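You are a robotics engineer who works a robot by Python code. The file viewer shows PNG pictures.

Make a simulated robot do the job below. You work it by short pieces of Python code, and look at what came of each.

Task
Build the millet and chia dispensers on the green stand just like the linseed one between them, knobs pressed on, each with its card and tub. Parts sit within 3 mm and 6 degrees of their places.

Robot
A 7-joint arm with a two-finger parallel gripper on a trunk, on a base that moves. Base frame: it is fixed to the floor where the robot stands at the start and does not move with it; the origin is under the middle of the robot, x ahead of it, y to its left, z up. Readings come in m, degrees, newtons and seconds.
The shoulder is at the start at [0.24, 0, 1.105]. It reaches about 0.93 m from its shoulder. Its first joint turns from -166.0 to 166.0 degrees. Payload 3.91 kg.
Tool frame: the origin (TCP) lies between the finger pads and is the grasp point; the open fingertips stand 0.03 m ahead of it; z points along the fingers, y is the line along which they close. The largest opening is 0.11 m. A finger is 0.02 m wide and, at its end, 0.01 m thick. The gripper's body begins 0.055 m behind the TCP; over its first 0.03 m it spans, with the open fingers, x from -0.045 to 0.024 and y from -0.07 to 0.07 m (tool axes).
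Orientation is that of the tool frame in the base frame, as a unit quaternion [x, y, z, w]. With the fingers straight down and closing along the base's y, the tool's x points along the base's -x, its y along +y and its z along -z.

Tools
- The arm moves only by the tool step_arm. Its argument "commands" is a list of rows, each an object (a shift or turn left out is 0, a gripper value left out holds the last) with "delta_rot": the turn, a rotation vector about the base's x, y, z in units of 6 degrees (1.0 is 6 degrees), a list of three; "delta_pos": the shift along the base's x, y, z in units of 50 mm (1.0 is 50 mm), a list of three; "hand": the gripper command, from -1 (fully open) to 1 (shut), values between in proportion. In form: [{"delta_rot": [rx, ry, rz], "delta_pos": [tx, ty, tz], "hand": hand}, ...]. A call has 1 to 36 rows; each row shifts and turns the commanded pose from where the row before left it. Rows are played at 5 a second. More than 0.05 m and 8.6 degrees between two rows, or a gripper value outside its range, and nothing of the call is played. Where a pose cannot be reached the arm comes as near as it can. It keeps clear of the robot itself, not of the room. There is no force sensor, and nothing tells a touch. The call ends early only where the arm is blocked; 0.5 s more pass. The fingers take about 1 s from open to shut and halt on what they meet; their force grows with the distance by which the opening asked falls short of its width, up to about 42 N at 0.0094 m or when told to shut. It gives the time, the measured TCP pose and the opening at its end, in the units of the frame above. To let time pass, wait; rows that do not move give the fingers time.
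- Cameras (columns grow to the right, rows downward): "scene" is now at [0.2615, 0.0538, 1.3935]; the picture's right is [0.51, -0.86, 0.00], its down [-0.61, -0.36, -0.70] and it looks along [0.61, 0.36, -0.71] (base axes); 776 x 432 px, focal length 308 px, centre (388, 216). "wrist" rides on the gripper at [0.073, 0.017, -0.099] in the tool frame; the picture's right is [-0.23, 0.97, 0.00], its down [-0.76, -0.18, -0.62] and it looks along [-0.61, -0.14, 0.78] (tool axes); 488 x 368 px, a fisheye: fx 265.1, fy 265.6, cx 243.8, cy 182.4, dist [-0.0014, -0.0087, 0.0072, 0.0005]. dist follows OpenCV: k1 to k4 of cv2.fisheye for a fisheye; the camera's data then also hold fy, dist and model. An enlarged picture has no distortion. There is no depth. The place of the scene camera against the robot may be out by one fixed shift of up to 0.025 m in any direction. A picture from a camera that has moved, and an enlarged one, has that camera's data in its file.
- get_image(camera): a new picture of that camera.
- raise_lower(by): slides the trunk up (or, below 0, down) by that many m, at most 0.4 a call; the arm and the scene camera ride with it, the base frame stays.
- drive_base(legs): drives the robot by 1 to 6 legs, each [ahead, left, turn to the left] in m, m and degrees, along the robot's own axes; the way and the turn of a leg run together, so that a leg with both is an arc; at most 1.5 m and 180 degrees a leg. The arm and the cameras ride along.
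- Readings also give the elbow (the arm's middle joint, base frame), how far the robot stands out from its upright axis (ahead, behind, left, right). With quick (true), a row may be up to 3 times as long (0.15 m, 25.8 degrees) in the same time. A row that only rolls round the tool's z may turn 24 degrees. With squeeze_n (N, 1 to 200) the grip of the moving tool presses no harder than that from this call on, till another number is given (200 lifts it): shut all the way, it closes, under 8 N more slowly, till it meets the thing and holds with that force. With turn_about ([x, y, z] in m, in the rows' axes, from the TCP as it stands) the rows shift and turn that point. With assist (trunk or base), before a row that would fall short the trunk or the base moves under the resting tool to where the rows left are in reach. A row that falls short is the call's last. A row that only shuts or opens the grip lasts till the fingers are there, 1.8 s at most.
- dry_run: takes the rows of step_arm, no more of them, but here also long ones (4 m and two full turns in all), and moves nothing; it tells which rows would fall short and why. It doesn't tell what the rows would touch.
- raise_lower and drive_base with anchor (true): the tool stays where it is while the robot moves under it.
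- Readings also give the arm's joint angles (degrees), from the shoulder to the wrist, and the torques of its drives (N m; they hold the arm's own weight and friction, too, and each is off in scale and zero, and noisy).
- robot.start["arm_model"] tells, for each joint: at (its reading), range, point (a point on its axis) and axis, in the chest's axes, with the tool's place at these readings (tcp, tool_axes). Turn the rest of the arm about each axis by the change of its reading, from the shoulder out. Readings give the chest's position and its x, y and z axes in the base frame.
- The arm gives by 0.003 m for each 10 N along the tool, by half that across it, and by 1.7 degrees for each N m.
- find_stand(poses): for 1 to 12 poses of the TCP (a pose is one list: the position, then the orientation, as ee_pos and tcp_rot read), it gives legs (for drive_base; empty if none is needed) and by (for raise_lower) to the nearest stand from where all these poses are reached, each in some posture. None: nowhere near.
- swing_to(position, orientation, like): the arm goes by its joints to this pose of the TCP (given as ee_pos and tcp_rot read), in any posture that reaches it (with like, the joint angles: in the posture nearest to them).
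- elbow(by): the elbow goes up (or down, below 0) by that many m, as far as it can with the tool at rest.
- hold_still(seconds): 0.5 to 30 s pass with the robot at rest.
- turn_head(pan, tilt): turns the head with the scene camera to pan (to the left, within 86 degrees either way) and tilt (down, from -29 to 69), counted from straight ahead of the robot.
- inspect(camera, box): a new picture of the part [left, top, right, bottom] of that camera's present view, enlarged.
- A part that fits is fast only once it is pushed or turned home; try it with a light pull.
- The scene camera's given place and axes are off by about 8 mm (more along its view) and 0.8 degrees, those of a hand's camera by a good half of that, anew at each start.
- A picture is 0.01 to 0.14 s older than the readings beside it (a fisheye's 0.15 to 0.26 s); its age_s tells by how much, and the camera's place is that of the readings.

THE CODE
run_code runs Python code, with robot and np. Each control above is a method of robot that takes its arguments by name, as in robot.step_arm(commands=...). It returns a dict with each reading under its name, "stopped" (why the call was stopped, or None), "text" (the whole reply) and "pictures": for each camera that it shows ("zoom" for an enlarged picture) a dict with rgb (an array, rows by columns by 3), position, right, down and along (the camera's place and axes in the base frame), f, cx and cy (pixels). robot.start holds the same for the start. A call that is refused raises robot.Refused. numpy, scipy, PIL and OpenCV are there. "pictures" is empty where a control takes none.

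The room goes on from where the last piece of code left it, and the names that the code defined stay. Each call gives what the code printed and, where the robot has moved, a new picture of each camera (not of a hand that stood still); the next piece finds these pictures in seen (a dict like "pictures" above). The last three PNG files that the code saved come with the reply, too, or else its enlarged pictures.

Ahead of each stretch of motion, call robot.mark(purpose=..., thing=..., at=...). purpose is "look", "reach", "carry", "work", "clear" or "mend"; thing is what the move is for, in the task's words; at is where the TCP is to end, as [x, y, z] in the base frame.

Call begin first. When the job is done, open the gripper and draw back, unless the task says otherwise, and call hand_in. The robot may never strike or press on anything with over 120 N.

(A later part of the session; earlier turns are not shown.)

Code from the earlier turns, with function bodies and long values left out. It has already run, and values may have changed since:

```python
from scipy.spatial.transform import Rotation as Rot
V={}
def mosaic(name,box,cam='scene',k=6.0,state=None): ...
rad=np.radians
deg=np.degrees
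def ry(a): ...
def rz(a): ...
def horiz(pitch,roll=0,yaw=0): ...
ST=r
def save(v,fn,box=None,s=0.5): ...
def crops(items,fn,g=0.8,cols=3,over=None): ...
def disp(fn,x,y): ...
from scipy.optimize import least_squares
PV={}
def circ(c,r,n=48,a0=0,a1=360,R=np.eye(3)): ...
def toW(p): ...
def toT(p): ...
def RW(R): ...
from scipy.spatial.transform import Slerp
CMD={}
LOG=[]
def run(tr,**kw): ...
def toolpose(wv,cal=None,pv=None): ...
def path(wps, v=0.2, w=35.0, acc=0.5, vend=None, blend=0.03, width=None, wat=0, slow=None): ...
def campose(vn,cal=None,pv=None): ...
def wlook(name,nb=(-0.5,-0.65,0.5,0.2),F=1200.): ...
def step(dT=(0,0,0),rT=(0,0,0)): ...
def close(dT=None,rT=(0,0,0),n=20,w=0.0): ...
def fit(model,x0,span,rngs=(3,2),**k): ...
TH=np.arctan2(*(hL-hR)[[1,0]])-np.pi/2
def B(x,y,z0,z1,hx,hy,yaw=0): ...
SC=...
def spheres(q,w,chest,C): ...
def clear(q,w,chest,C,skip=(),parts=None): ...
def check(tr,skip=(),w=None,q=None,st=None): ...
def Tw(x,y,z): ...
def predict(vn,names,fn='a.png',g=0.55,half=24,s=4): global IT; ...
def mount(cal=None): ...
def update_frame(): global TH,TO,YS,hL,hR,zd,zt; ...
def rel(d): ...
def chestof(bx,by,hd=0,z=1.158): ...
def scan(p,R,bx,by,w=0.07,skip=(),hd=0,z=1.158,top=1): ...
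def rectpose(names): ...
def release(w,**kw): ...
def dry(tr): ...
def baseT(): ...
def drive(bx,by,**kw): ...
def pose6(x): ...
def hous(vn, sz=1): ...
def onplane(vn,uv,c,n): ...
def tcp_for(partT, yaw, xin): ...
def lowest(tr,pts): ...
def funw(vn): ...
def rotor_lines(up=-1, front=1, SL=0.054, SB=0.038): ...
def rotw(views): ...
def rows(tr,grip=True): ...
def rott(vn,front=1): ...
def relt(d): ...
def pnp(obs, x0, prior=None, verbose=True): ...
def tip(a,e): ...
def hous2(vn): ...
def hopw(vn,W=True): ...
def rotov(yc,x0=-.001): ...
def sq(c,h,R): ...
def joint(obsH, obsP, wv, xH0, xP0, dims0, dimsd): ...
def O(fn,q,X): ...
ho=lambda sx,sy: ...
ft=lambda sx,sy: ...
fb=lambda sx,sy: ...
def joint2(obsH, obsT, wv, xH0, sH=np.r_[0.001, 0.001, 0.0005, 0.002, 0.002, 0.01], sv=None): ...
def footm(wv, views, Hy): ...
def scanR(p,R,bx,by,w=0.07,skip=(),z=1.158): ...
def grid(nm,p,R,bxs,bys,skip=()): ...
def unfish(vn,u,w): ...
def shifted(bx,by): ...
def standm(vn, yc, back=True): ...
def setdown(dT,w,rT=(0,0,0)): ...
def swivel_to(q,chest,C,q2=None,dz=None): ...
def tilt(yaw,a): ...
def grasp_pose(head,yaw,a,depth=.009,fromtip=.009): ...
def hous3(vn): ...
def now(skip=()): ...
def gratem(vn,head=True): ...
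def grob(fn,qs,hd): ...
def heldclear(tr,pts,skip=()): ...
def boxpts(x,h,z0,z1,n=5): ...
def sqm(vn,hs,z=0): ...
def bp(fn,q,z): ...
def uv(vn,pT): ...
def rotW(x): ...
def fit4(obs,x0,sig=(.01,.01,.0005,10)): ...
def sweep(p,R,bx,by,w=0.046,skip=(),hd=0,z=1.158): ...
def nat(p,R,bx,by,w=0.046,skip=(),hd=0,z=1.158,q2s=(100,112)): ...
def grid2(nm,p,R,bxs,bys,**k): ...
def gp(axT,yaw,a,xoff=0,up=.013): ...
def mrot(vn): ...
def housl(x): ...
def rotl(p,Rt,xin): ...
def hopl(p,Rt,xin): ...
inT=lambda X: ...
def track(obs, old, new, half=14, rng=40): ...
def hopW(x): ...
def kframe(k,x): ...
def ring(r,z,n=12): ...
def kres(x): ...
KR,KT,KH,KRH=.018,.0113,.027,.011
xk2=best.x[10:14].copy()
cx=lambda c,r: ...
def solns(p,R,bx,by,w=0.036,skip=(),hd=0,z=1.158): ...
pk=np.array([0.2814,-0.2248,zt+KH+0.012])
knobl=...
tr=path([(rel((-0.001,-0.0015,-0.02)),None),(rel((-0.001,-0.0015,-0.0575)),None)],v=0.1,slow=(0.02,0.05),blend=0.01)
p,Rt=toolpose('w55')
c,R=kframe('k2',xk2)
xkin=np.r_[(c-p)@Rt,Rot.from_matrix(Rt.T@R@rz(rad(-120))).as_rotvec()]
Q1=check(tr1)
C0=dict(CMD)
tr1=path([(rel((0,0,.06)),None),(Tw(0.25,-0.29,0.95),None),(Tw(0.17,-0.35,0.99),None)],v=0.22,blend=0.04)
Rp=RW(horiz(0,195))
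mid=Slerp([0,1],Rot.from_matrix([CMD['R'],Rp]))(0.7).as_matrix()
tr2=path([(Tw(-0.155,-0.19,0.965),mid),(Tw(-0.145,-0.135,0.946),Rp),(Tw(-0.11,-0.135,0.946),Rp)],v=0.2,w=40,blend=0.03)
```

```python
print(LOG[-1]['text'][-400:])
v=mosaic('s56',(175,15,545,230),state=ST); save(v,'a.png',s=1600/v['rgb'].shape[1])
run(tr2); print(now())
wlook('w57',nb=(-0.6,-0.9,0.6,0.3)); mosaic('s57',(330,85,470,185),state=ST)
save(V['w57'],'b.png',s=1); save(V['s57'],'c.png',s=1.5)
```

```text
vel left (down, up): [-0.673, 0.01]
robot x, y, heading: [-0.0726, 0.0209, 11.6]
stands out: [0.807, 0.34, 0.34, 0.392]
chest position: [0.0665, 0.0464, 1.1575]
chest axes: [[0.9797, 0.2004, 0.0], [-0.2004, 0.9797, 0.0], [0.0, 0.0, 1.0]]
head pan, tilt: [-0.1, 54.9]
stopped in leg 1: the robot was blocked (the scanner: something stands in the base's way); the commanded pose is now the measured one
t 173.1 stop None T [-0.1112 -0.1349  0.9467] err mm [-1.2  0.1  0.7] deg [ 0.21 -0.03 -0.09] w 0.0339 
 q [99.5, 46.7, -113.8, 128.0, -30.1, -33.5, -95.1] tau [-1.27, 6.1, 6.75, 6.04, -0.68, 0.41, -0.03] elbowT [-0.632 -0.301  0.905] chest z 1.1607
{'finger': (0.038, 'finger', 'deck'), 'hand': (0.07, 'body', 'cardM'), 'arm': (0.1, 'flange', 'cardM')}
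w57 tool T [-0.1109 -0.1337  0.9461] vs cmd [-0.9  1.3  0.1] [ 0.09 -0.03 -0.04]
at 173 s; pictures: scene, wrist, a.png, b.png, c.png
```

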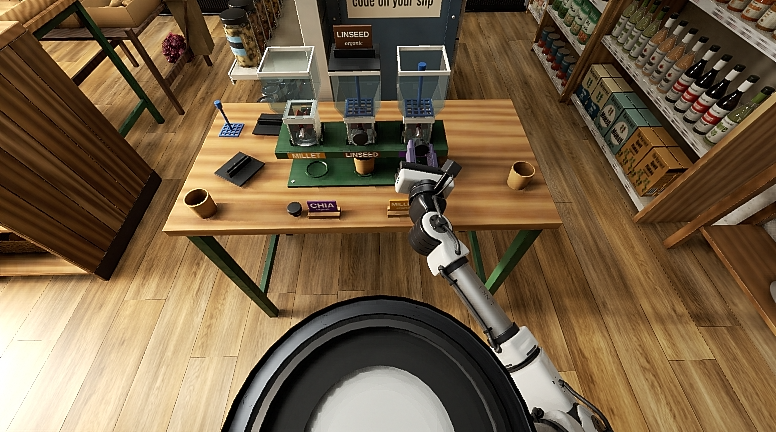

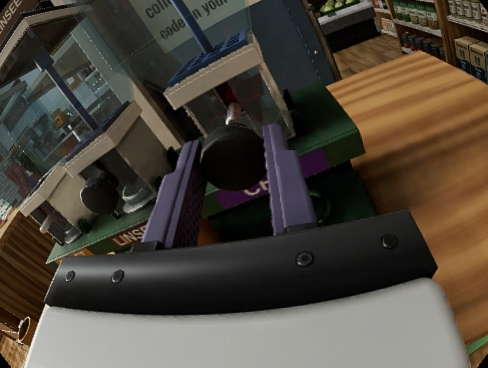

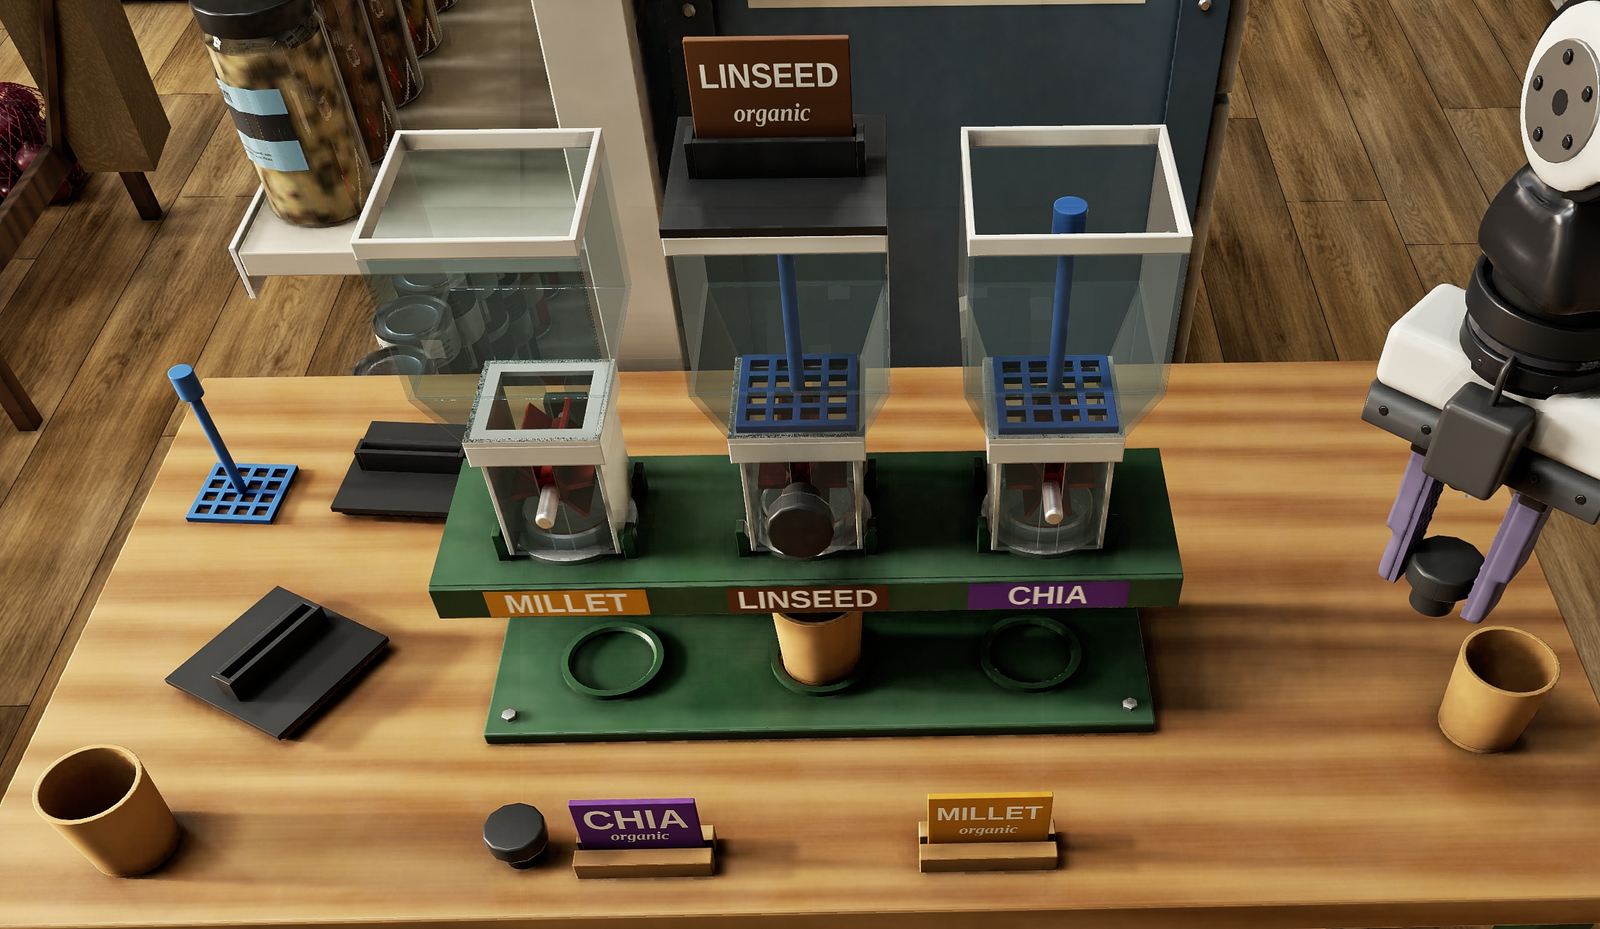

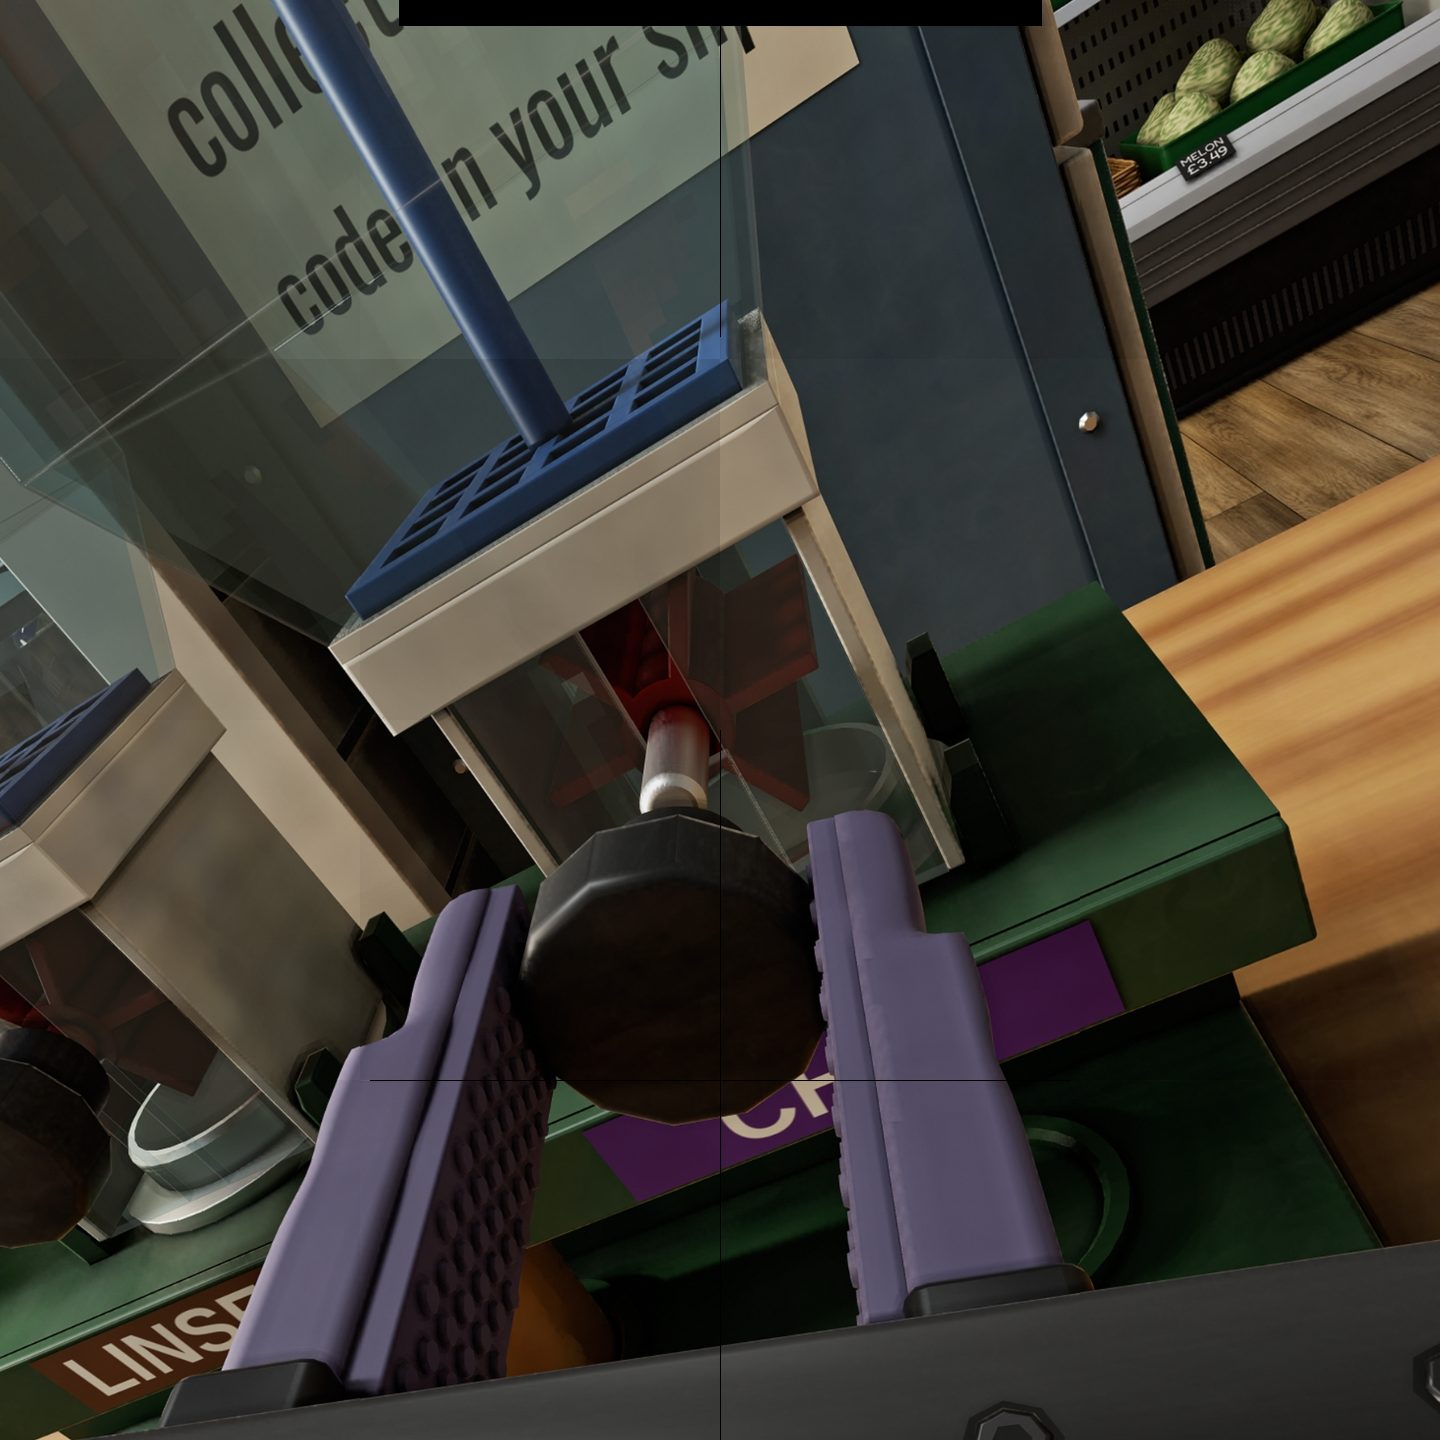

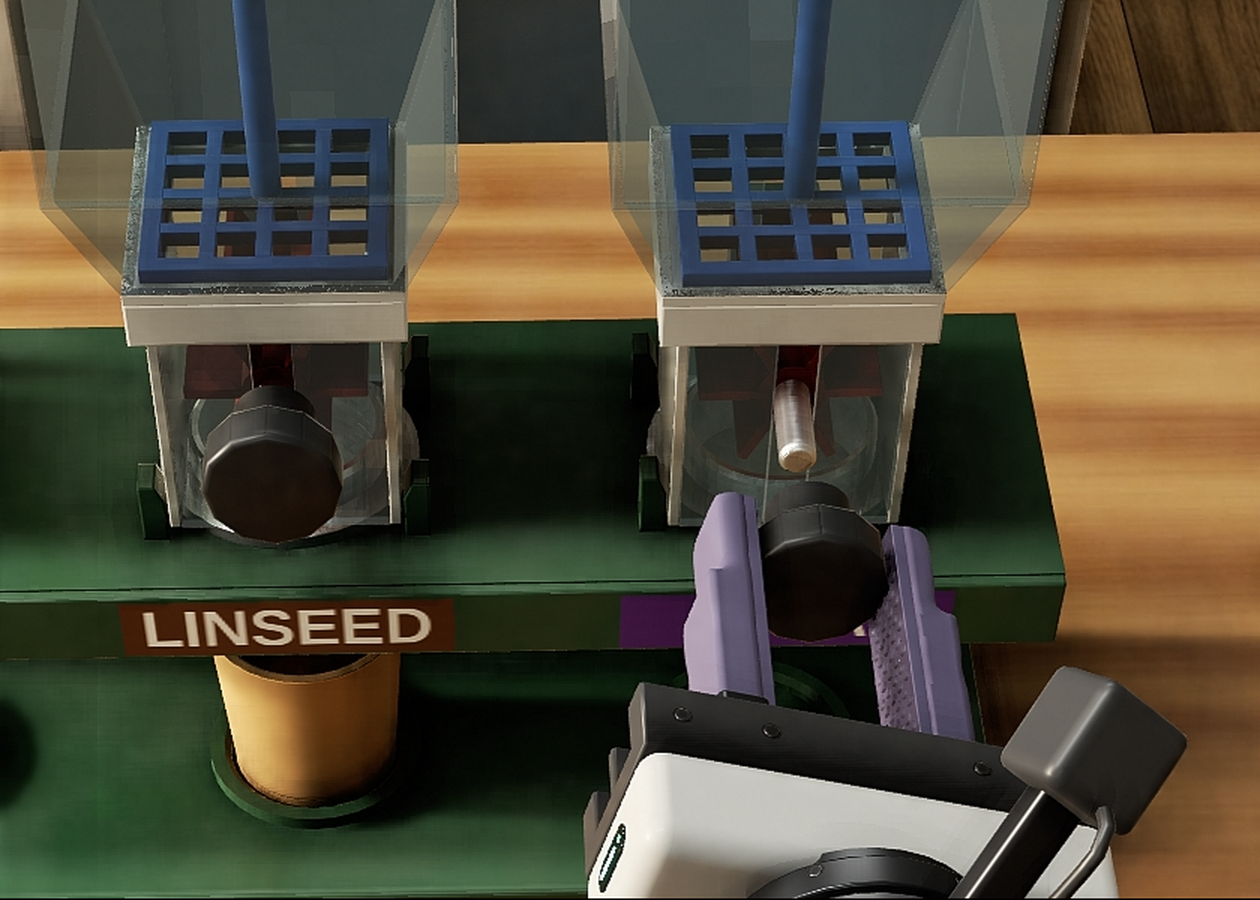

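```python
def shaftl(tipT,yaw=0,pit=0):
    R=rz(rad(yaw))@ry(rad(pit)); c=np.array(tipT); cc=circ([0,0,0],1,R=ry(rad(90)))
    return [toW(c+(cc*r+[d,0,0])@R.T) for r,d in((.0033,0),(.0045,.002),(.0045,.0268))]
p,Rt=toolpose('w57'); xkin=np.array([0,0,0.012,0,0,rad(15)]); c,R=pose6(xkin)
ov=shaftl([-.0538,-.1344,.946])+[(l,(0,255,0)) for l in knobl(p+Rt@c,Rt@R)]
its=[('w57',675,900,260,1.5),('s57',*uv('s57',(-.065,-.135,.946)),97.5,4),('w57',675,770,78,5),('s57',*uv('s57',(-.048,-.135,.946)),48.75,8)]
crops(its,'a.png',0.5,2,over=ov); crops(its,'b.png',0.5,2)
```

```text
at 173 s; pictures: a.png, b.png
```

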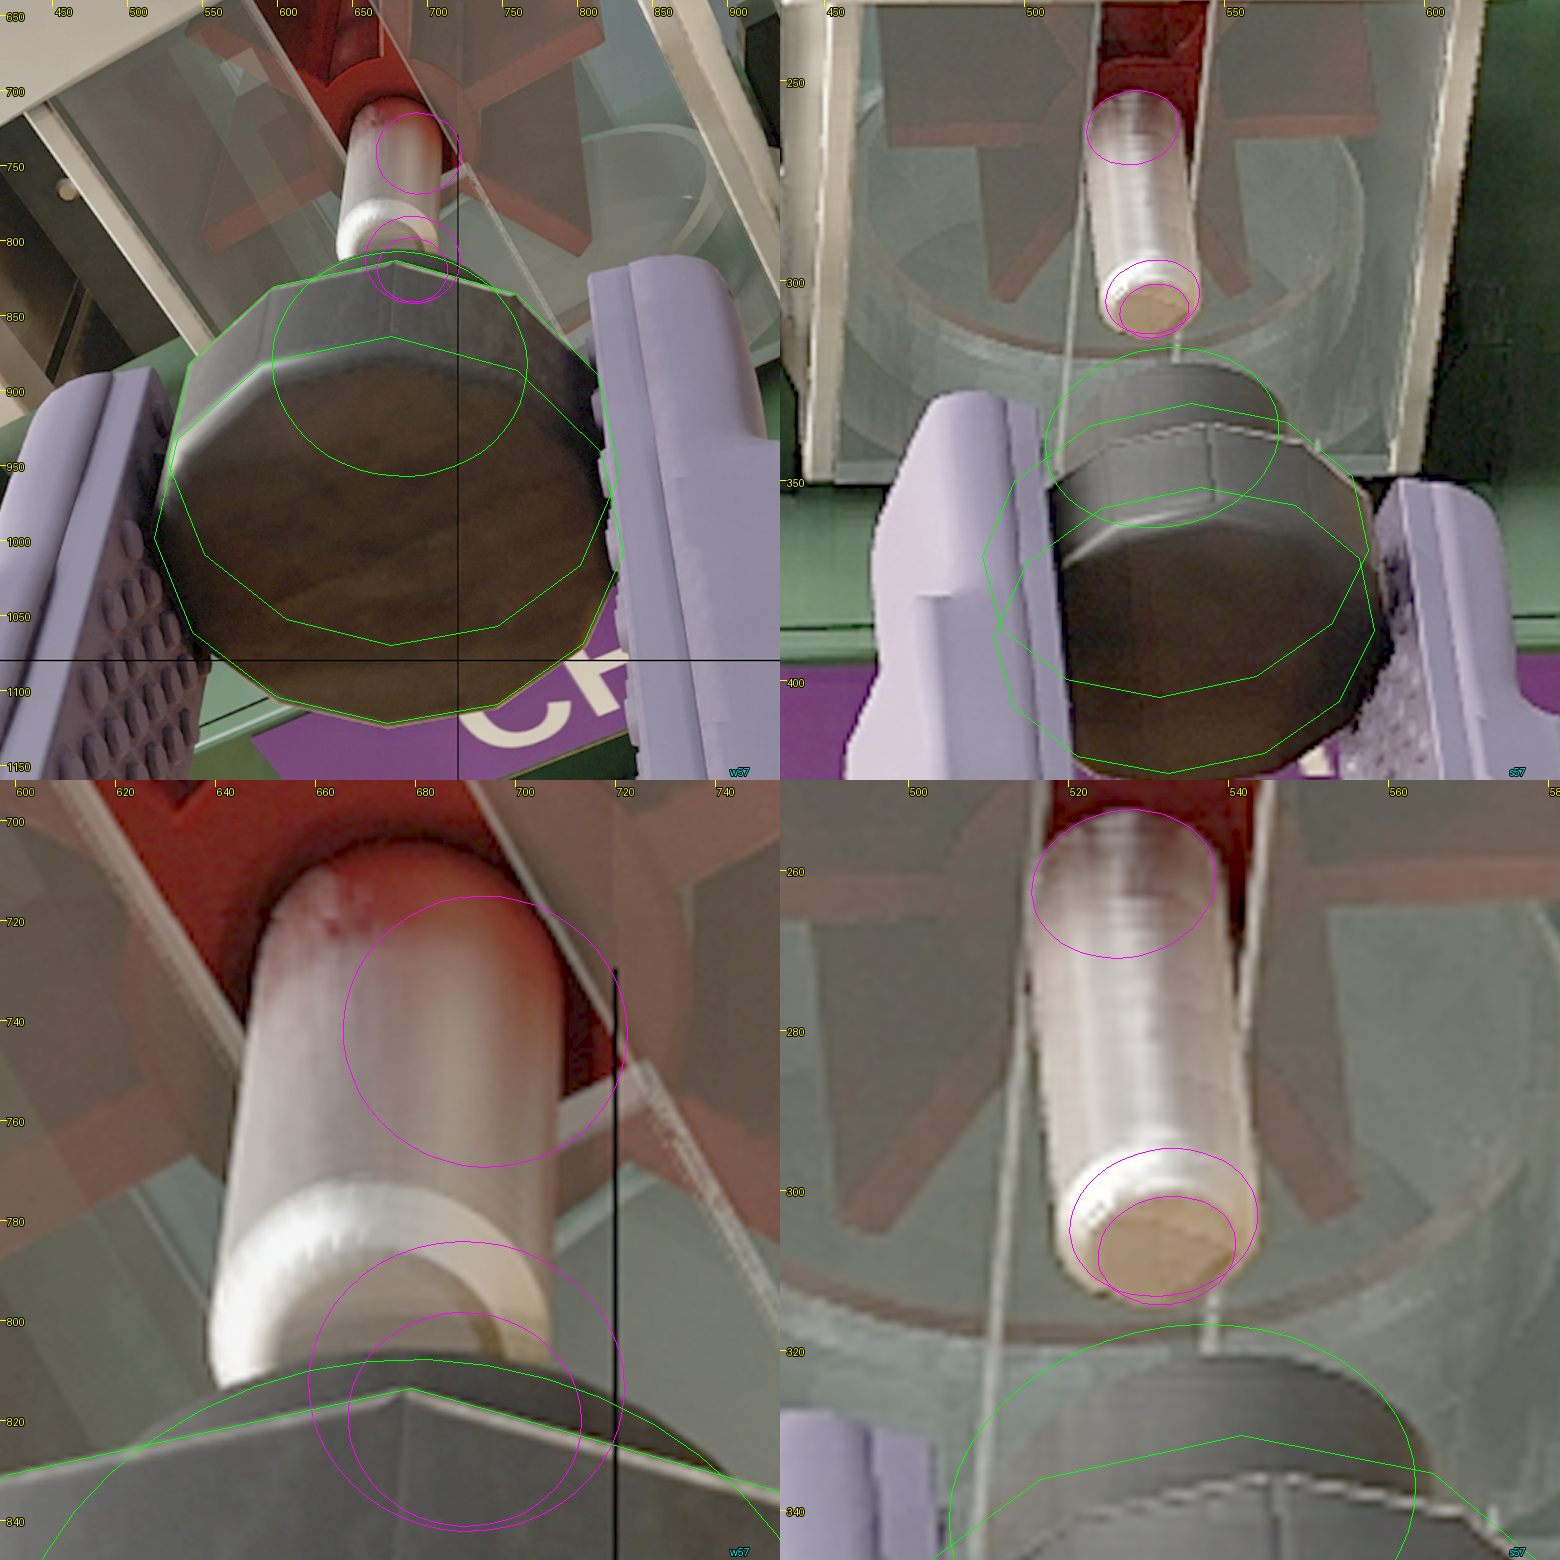

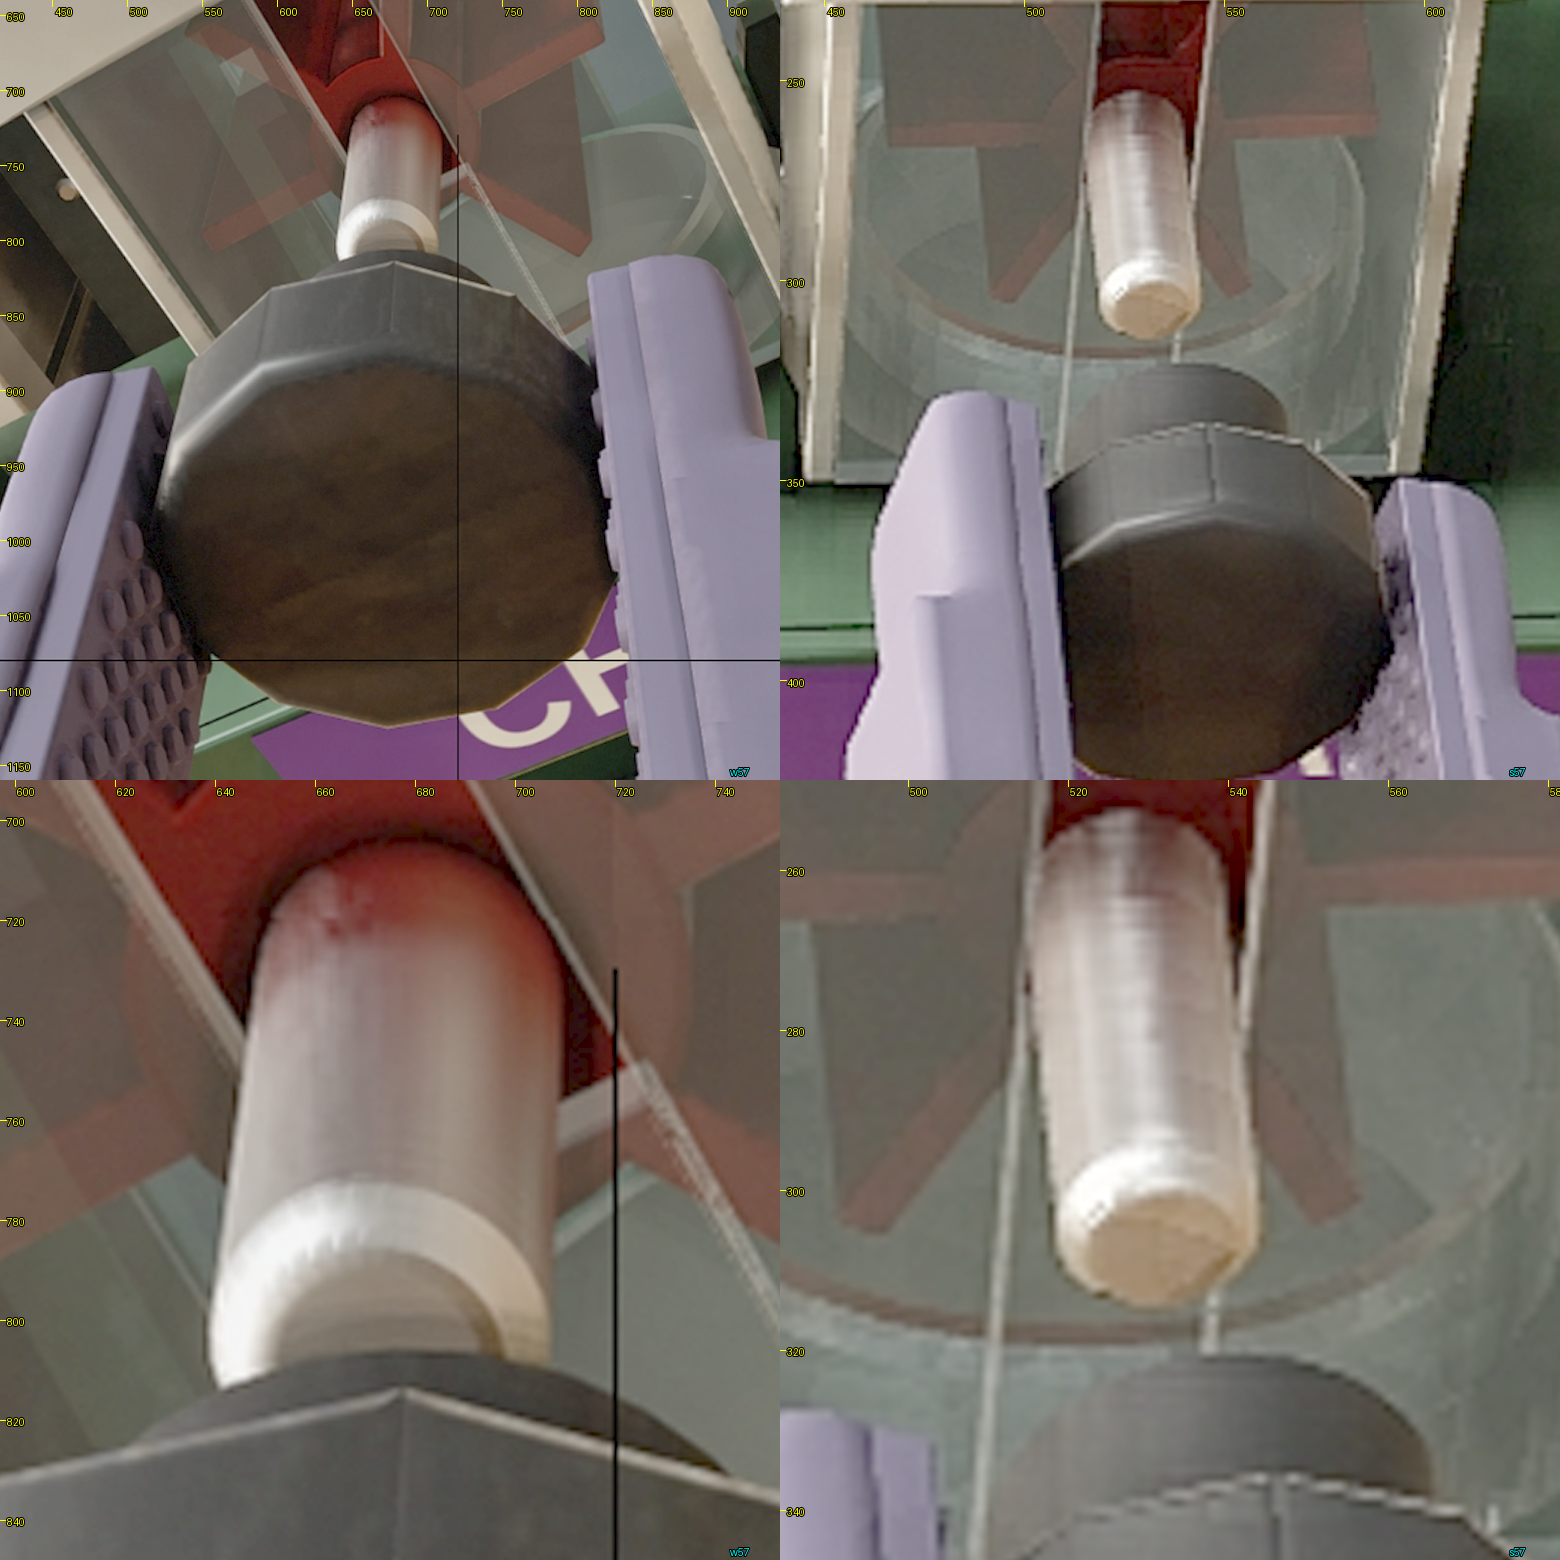

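```python
def kfit(wv,sv,F,tip0,stat=(),kin0=None,sig_tip=(.0007,.001,.0007),fix=None):
    # F: dict feature -> list of (view,uv)
    kin0=xkin if kin0 is None else kin0; cc=circ([0,0,0],1,n=360,R=ry(rad(90)))
    def build(x):
        pv=dict(PV); pv[wv]=x[:6]; pv[sv]=x[6:12]
        p,Rt=toolpose(wv,None,pv); kc=p+Rt@x[12:15]; kR=Rt@Rot.from_rotvec(x[15:18]).as_matrix()@pose6(kin0)[1]
        Rs=rz(x[21])@ry(x[22]); t=x[18:21]; rs,rt,dc,db=x[23:27]
        M=dict(lo=kc+ring(KR,KT)@kR.T,up=kc+ring(.0176,.0006)@kR.T,hub=kc+ring(KRH,KH,360)@kR.T,
               tip=toW(t+cc*rt@Rs.T),ch=toW(t+(cc*rs+[dc,0,0])@Rs.T),base=toW(t+(cc*rs+[db,0,0])@Rs.T))
        return pv,M,kc,kR,t,Rs
    def prj(vn,X,pv):
        p,Rc=campose(vn,None,pv); Y=(np.atleast_2d(X)-p)@Rc; v=V[vn]; return Y[:,:2]/Y[:,2:]*v['f']+[v['cx'],v['cy']]
    x0=np.r_[np.zeros(12),kin0[:3],0,0,0,tip0,0,0,SHP]
    sg=np.r_[[.0015]*3,[.002]*3,[.0003]*3,[.0005]*3,.0005,.0003,.0006,.012,.012,.02,sig_tip,.012,.004,SHS]
    def res(x):
        pv,M,*_=build(x); o=[]
        for k,L in F.items():
            for vn,q in L:
                P=prj(vn,M[k],pv); d=P-q; i=np.linalg.norm(d,axis=1).argmin(); s=1/(0.5 if vn[0]=='s' else 1.0)
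                if k in('lo','up'): o.append(d[i]*s)
                else: T=P[(i+1)%len(P)]-P[i-1]; T/=np.linalg.norm(T)+1e-9; o.append([(d[i,0]*T[1]-d[i,1]*T[0])*s])
        for vn,q,X in stat: o.append((prj(vn,toW(np.array(X)),pv)[0]-q)/(1.5 if vn[0]=='s' else 4))
        return np.r_[np.concatenate(o),(x-x0)/sg]
    s=least_squares(res,x0,x_scale=sg); x=s.x; pv,M,kc,kR,t,Rs=build(x); PV[wv]=x[:6]; PV[sv]=x[6:12]
    def off(x):
        pv,M,kc,kR,t,Rs=build(x); return t-toT(kc+kR[:,2]*KH)
    J=np.array([(off(x+np.eye(len(x))[i]*sg[i]*.01)-off(x))/(sg[i]*.01) for i in range(len(x))]).T; Cv=J@np.linalg.inv(s.jac.T@s.jac)@J.T
    ax=kR[:,2]@rz(TH)
    print('rms',np.sqrt((s.fun[:-27]**2).mean()).round(2),'max',np.abs(s.fun[:-27]).max().round(1),'tip',t.round(4),'shaft yaw,pitch',deg(x[21:23]).round(2),'shape',x[23:].round(4),'\n knob in hand',x[12:15].round(4),deg(x[15:18]).round(1),'knob axis yaw,up',deg(np.r_[ax[1],ax[2]]).round(2),'pv',(x[:3]@rz(TH)*1e3).round(1),
          '\n tip - hub mouth (mm)',(off(x)*1e3).round(2),'sd',(np.sqrt(np.diag(Cv))*1e3).round(2))
    return x,off(x)
SHP=np.array([.0048,.0034,.002,.0268]); SHS=np.array([.0003,.0003,.0005,.0007])
D=lambda L,fn='b':[disp(fn,*q) for q in L]
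F1=dict(base=D([(270,922),(330,858),(410,840),(500,868),(555,945),(1045,845),(1130,809),(1205,838)]),
 ch=D([(265,1225),(375,1181),(480,1213),(210,1340),(551,1330),(1056,1225),(1260,1225),(1160,1144)]),
 tip=D([(260,1335),(310,1268),(385,1248),(455,1277),(498,1340),(1165,1305),(1092,1250),(1155,1192),(1238,1245)]),
 lo=D([(395,261),(272,288),(517,295),(189,365),(1212,424),(1114,445),(1303,441),(1368,495)]),
 up=D([(389,726),(497,708),(586,646),(279,704)]),hub=D([(1180,363),(1100,390),(1260,387),(410,1351),(190,1400),(650,1405)]))
x,d=kfit('w57','s57',F1,[-.0538,-.1344,.946])
stat=[('w57',np.array([395,736.]),[-.0386,-.1339+.0352,.970]),('w57',np.array([818,495.]),[-.0386,-.1339-.0352,.970]),('s57',np.array([660,346.])/1.5,[-.0386,-.1339+.0352,.970]),('s57',np.array([942,343.])/1.5,[-.0386,-.1339-.0352,.970])]
x,d=kfit('w57','s57',F1,[-.0538,-.1344,.946],stat)
```

```text
rms 0.83 max 3.0 tip [-0.0538 -0.1343  0.9464] shaft yaw,pitch [-0.04 -0.01] shape [0.0048 0.0036 0.0018 0.0263] 
 knob in hand [0.0005 0.0003 0.0107] [0.4 1.  0. ] knob axis yaw,up [0.17 0.95] pv [ 1.  -1.6 -2. ] 
 tip - hub mouth (mm) [18.65  0.89  1.69] sd [0.29 0.14 0.18]
rms 0.82 max 3.0 tip [-0.0542 -0.1341  0.9465] shaft yaw,pitch [-0.04 -0.02] shape [0.0048 0.0036 0.0018 0.0262] 
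 knob in hand [0.0005 0.0003 0.0108] [0.4 1.  0. ] knob axis yaw,up [0.18 0.93] pv [ 0.6 -1.3 -1.9] 
 tip - hub mouth (mm) [18.68  0.89  1.68] sd [0.28 0.14 0.18]
at 173 s; pictures: none, as the robot has not moved
```

```python
robot.mark(purpose='work',thing='press the knob on the chia shaft',at=[float(x) for x in Tw(-0.0745,-0.134,0.946)])
run([step((0.004,0.0009,0.0018)),step((0.010,0.0009,0.0018)),step((0.0135,0.0009,0.0018))])
wlook('w58',nb=(-0.35,-0.55,0.35,0.15)); mosaic('s58',(335,100,465,172),state=ST)
p,Rt=toolpose('w58'); c,R=pose6(xkin)
its=[('w58',375,430,260,1.5),('s58',*uv('s58',(-.06,-.135,.946)),97.5,4),('w58',375,310,78,5),('s58',*uv('s58',(-.048,-.135,.946)),48.75,8)]
crops(its,'b.png',0.5,2)
```

```text
t 174.0 stop None T [-0.0977 -0.1323  0.9475] err mm [-1.2  1.8 -0.3] deg [ 0.23  0.13 -0.06] w 0.0339 
 q [96.0, 46.3, -111.3, 126.2, -29.3, -34.1, -95.3] tau [-0.57, 6.29, 7.06, 6.22, -0.71, 0.39, -0.05] elbowT [-0.62  -0.304  0.902] chest z 1.1607
w58 tool T [-0.0966 -0.132   0.9472] vs cmd [-0.1  2.1 -0.6] [ 0.18  0.11 -0.11]
at 174 s; pictures: scene, wrist, b.png
```

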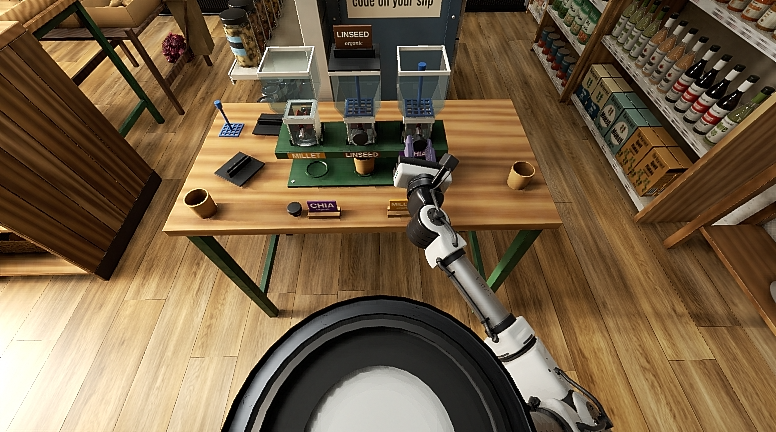

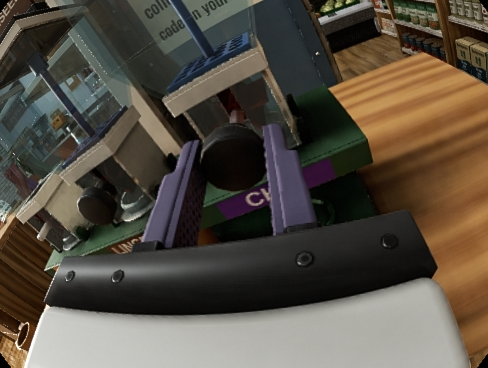

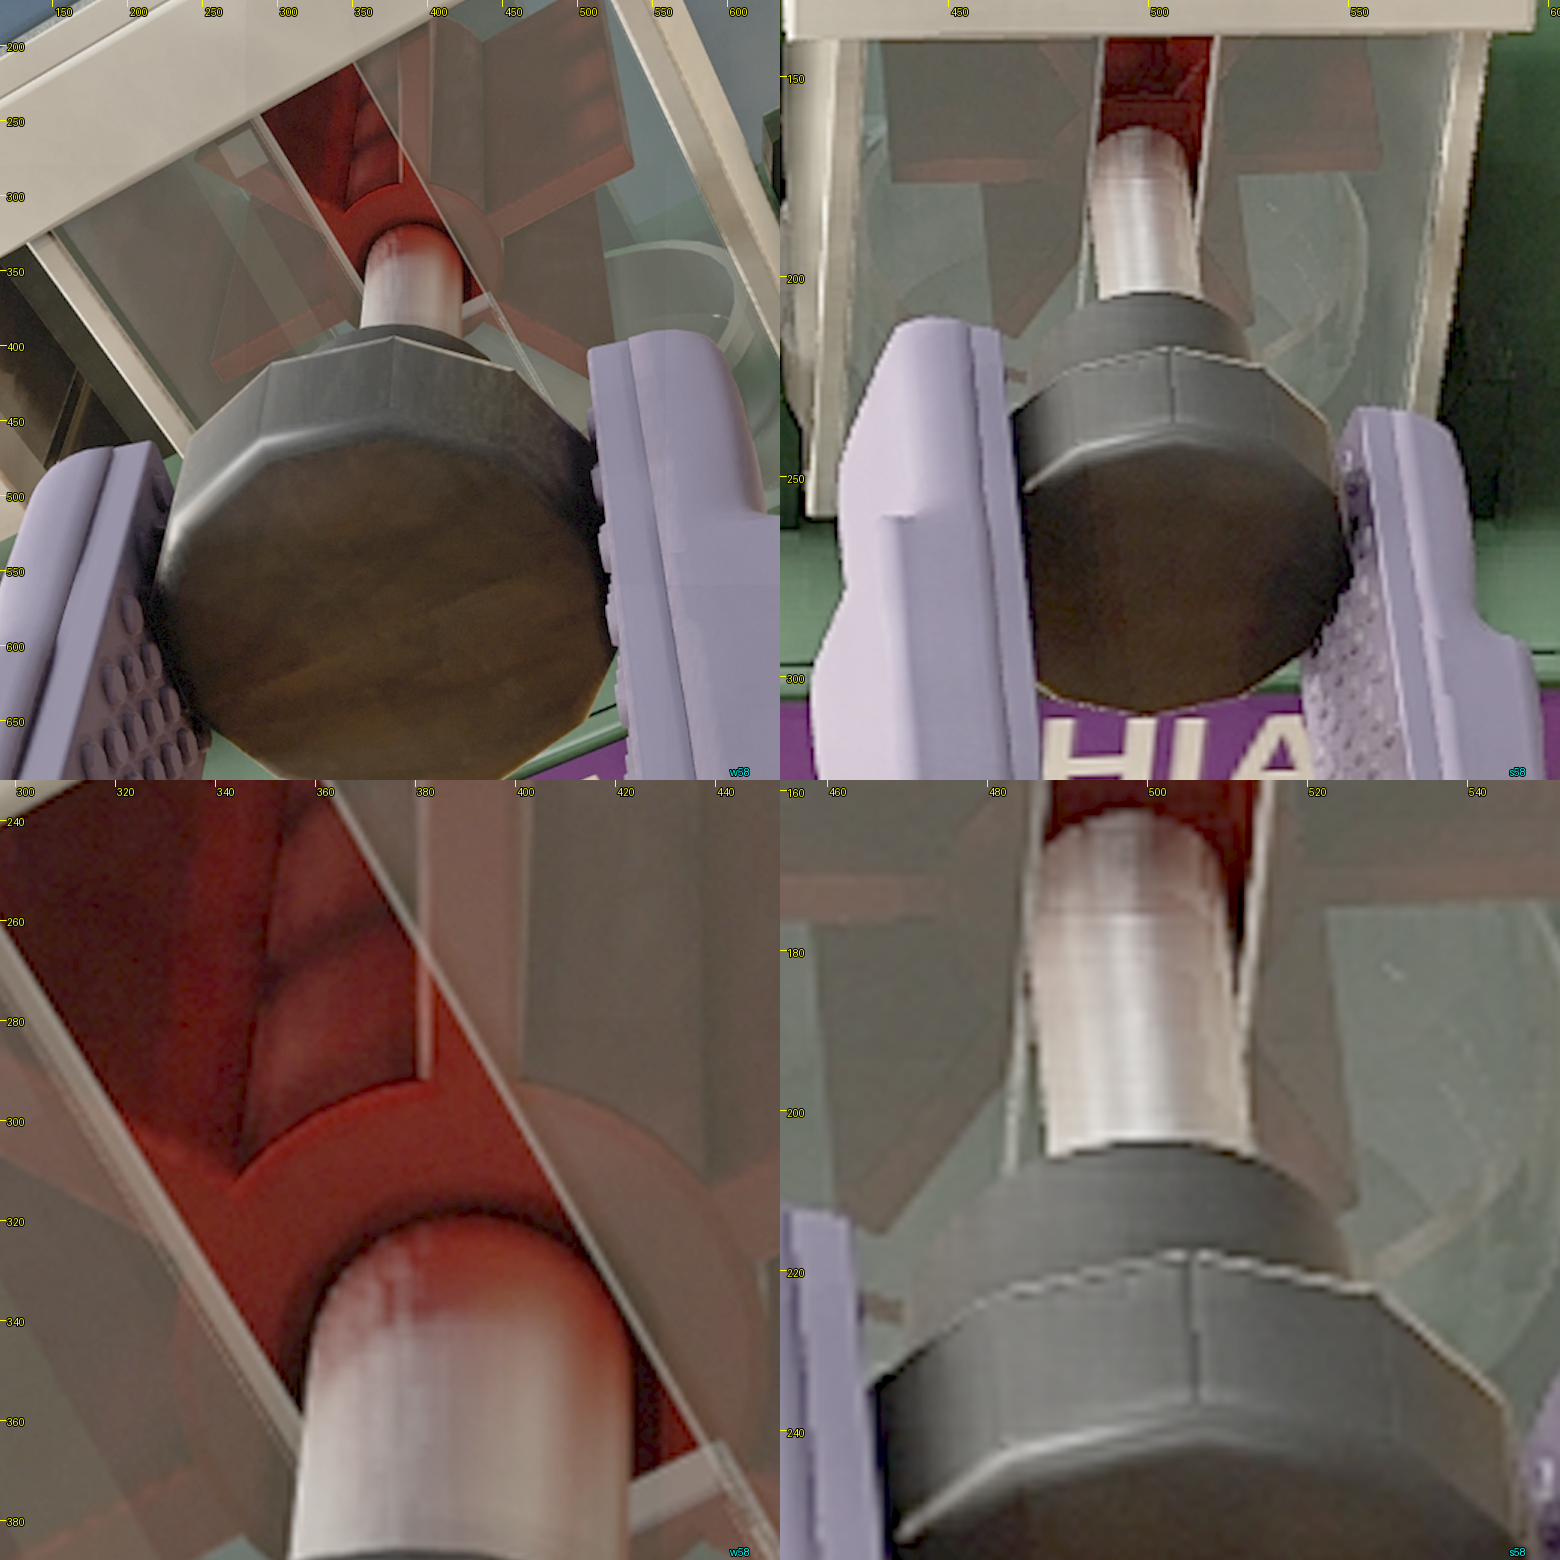

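```python
SHP=np.array([.0048,.0036,.0018,.0262]); SHS=np.array([.0001,.0001,.0002,.0002])
F2=dict(base=D([(318,1305),(385,1240),(475,1214),(565,1243),(622,1315),(1045,845),(1130,809),(1205,838)]),
 lo=D([(395,337),(272,364),(517,371),(189,441),(1190,1252),(993,1297),(1378,1294),(1507,1400)]),
 up=D([(1148,712),(1245,692),(1058,696),(586,722)]),hub=D([(1160,1141),(1000,1187),(1300,1187),(400,324),(340,340),(470,343)]))
x,d=kfit('w58','s58',F2,[-.0540,-.1342,.9464],sig_tip=(.0003,.0003,.0003))
```

```text
rms 0.56 max 1.4 tip [-0.054  -0.1342  0.9465] shaft yaw,pitch [-0.02 -0.02] shape [0.0048 0.0036 0.0018 0.0262] 
 knob in hand [0.0001 0.0001 0.0113] [-0.5  0.8 -0.6] knob axis yaw,up [-0.74  0.52] pv [ 0.8 -0.3 -2.6] 
 tip - hub mouth (mm) [ 3.54 -1.43  1.65] sd [0.4  0.3  0.26]
at 174 s; pictures: none, as the robot has not moved
```

```python
run([step((0.0015,-0.0013,0.0012)),step((0.004,-0.0013,0.0012)),step((0.007,-0.0013,0.0012)),step((0.010,-0.0013,0.0012)),step((0.013,-0.0013,0.0012))])
wlook('w59',nb=(-0.35,-0.55,0.35,0.15)); mosaic('s59',(335,100,465,172),state=ST)
its=[('w59',375,400,260,1.5),('s59',*uv('s58',(-.06,-.135,.946)),97.5,4)]
crops(its,'b.png',0.5,2)
```

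```text
t 175.3 stop None T [-0.0847 -0.1342  0.9485] err mm [-1.2  1.2 -0.5] deg [ 0.15  0.15 -0.14] w 0.0339 
 q [93.6, 46.3, -109.2, 124.3, -28.8, -33.9, -95.1] tau [-1.17, 6.68, 7.16, 6.18, -0.72, 0.38, -0.04] elbowT [-0.607 -0.304  0.904] chest z 1.1607
w59 tool T [-0.084  -0.1334  0.9478] vs cmd [-0.5  2.  -1.2] [ 0.15  0.05 -0.09]
at 176 s; pictures: scene, wrist, b.png
```

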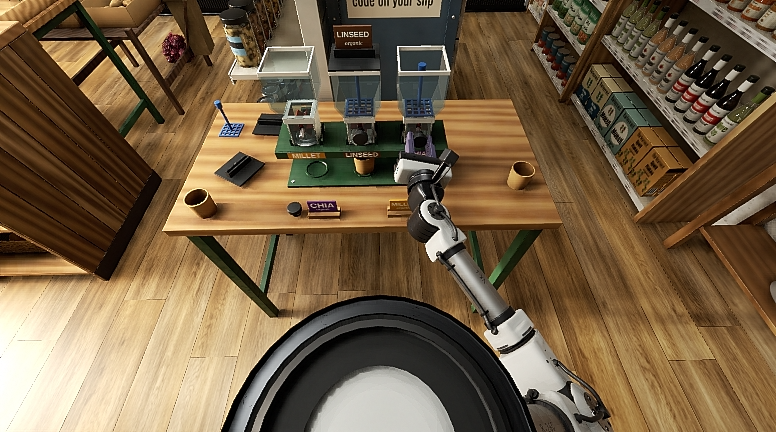

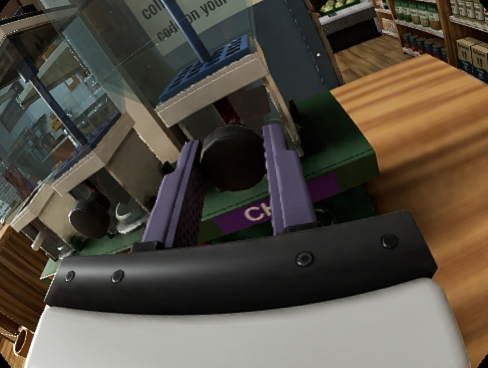

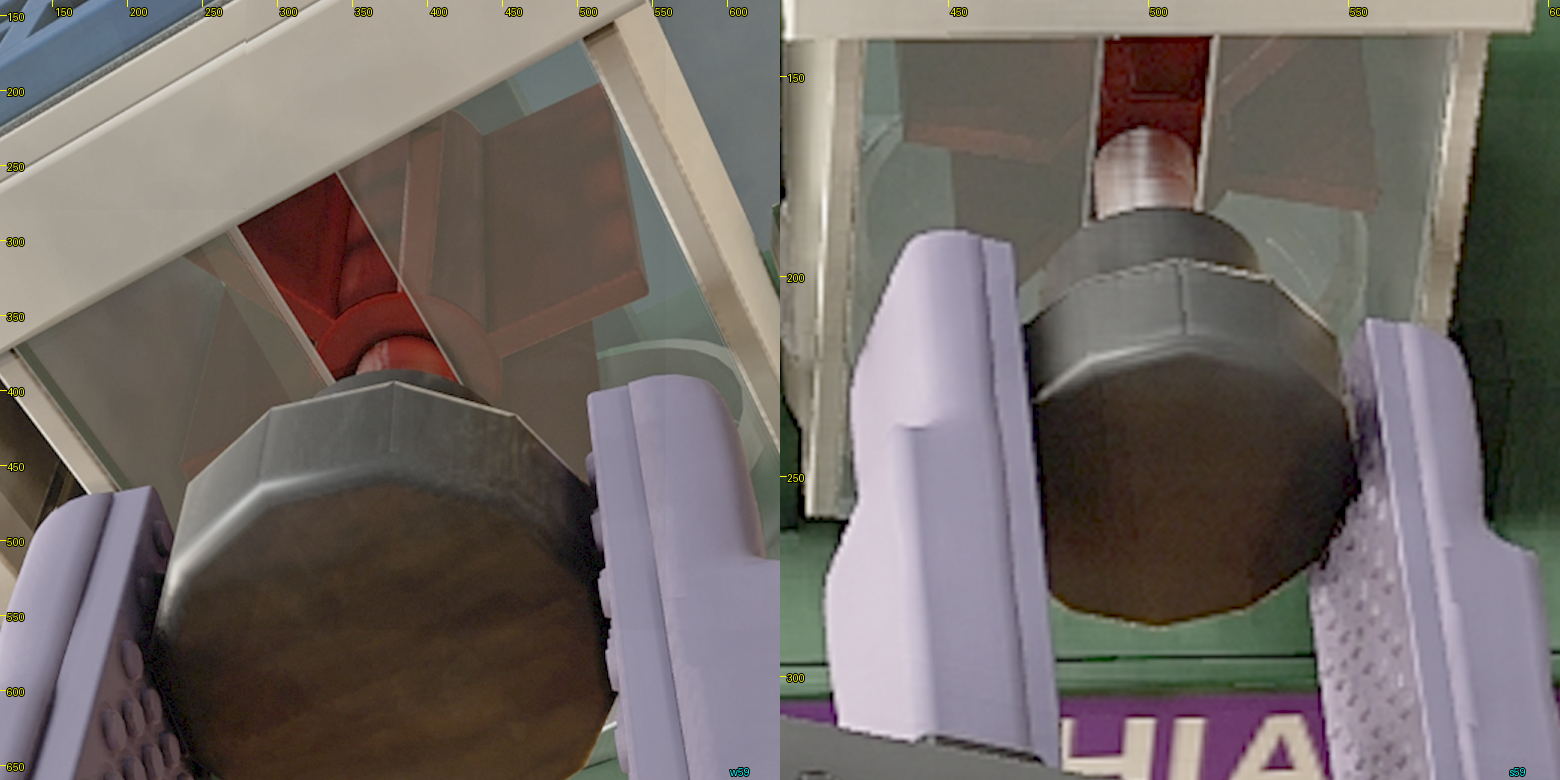

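```python
run([step((d,0,0)) for d in(.003,.006,.009,.012,.015,.0175,.0195,.0195)])
wlook('w60',nb=(-0.35,-0.55,0.35,0.15)); mosaic('s60',(335,100,465,172),state=ST)
its=[('w60',375,400,260,1.5),('s60',*uv('s58',(-.06,-.135,.946)),97.5,4),('s60',*uv('s58',(-.06,0,.946)),97.5,4)]
crops(its,'b.png',0.5,2)
```

```text
t 177.2 stop None T [-0.0703 -0.1341  0.9493] err mm [-6.3  1.3  0.3] deg [ 0.17  0.31 -0.12] w 0.0339 
 q [90.5, 46.7, -106.8, 122.4, -27.6, -34.3, -95.0] tau [-3.67, 7.76, 10.39, 3.72, -0.95, 0.7, -0.07] elbowT [-0.59  -0.303  0.905] chest z 1.1611
w60 tool T [-0.0717 -0.1335  0.9506] vs cmd [-7.7  1.9  1.6] [ 0.29  0.36 -0.15]
at 177 s; pictures: scene, wrist, b.png
```

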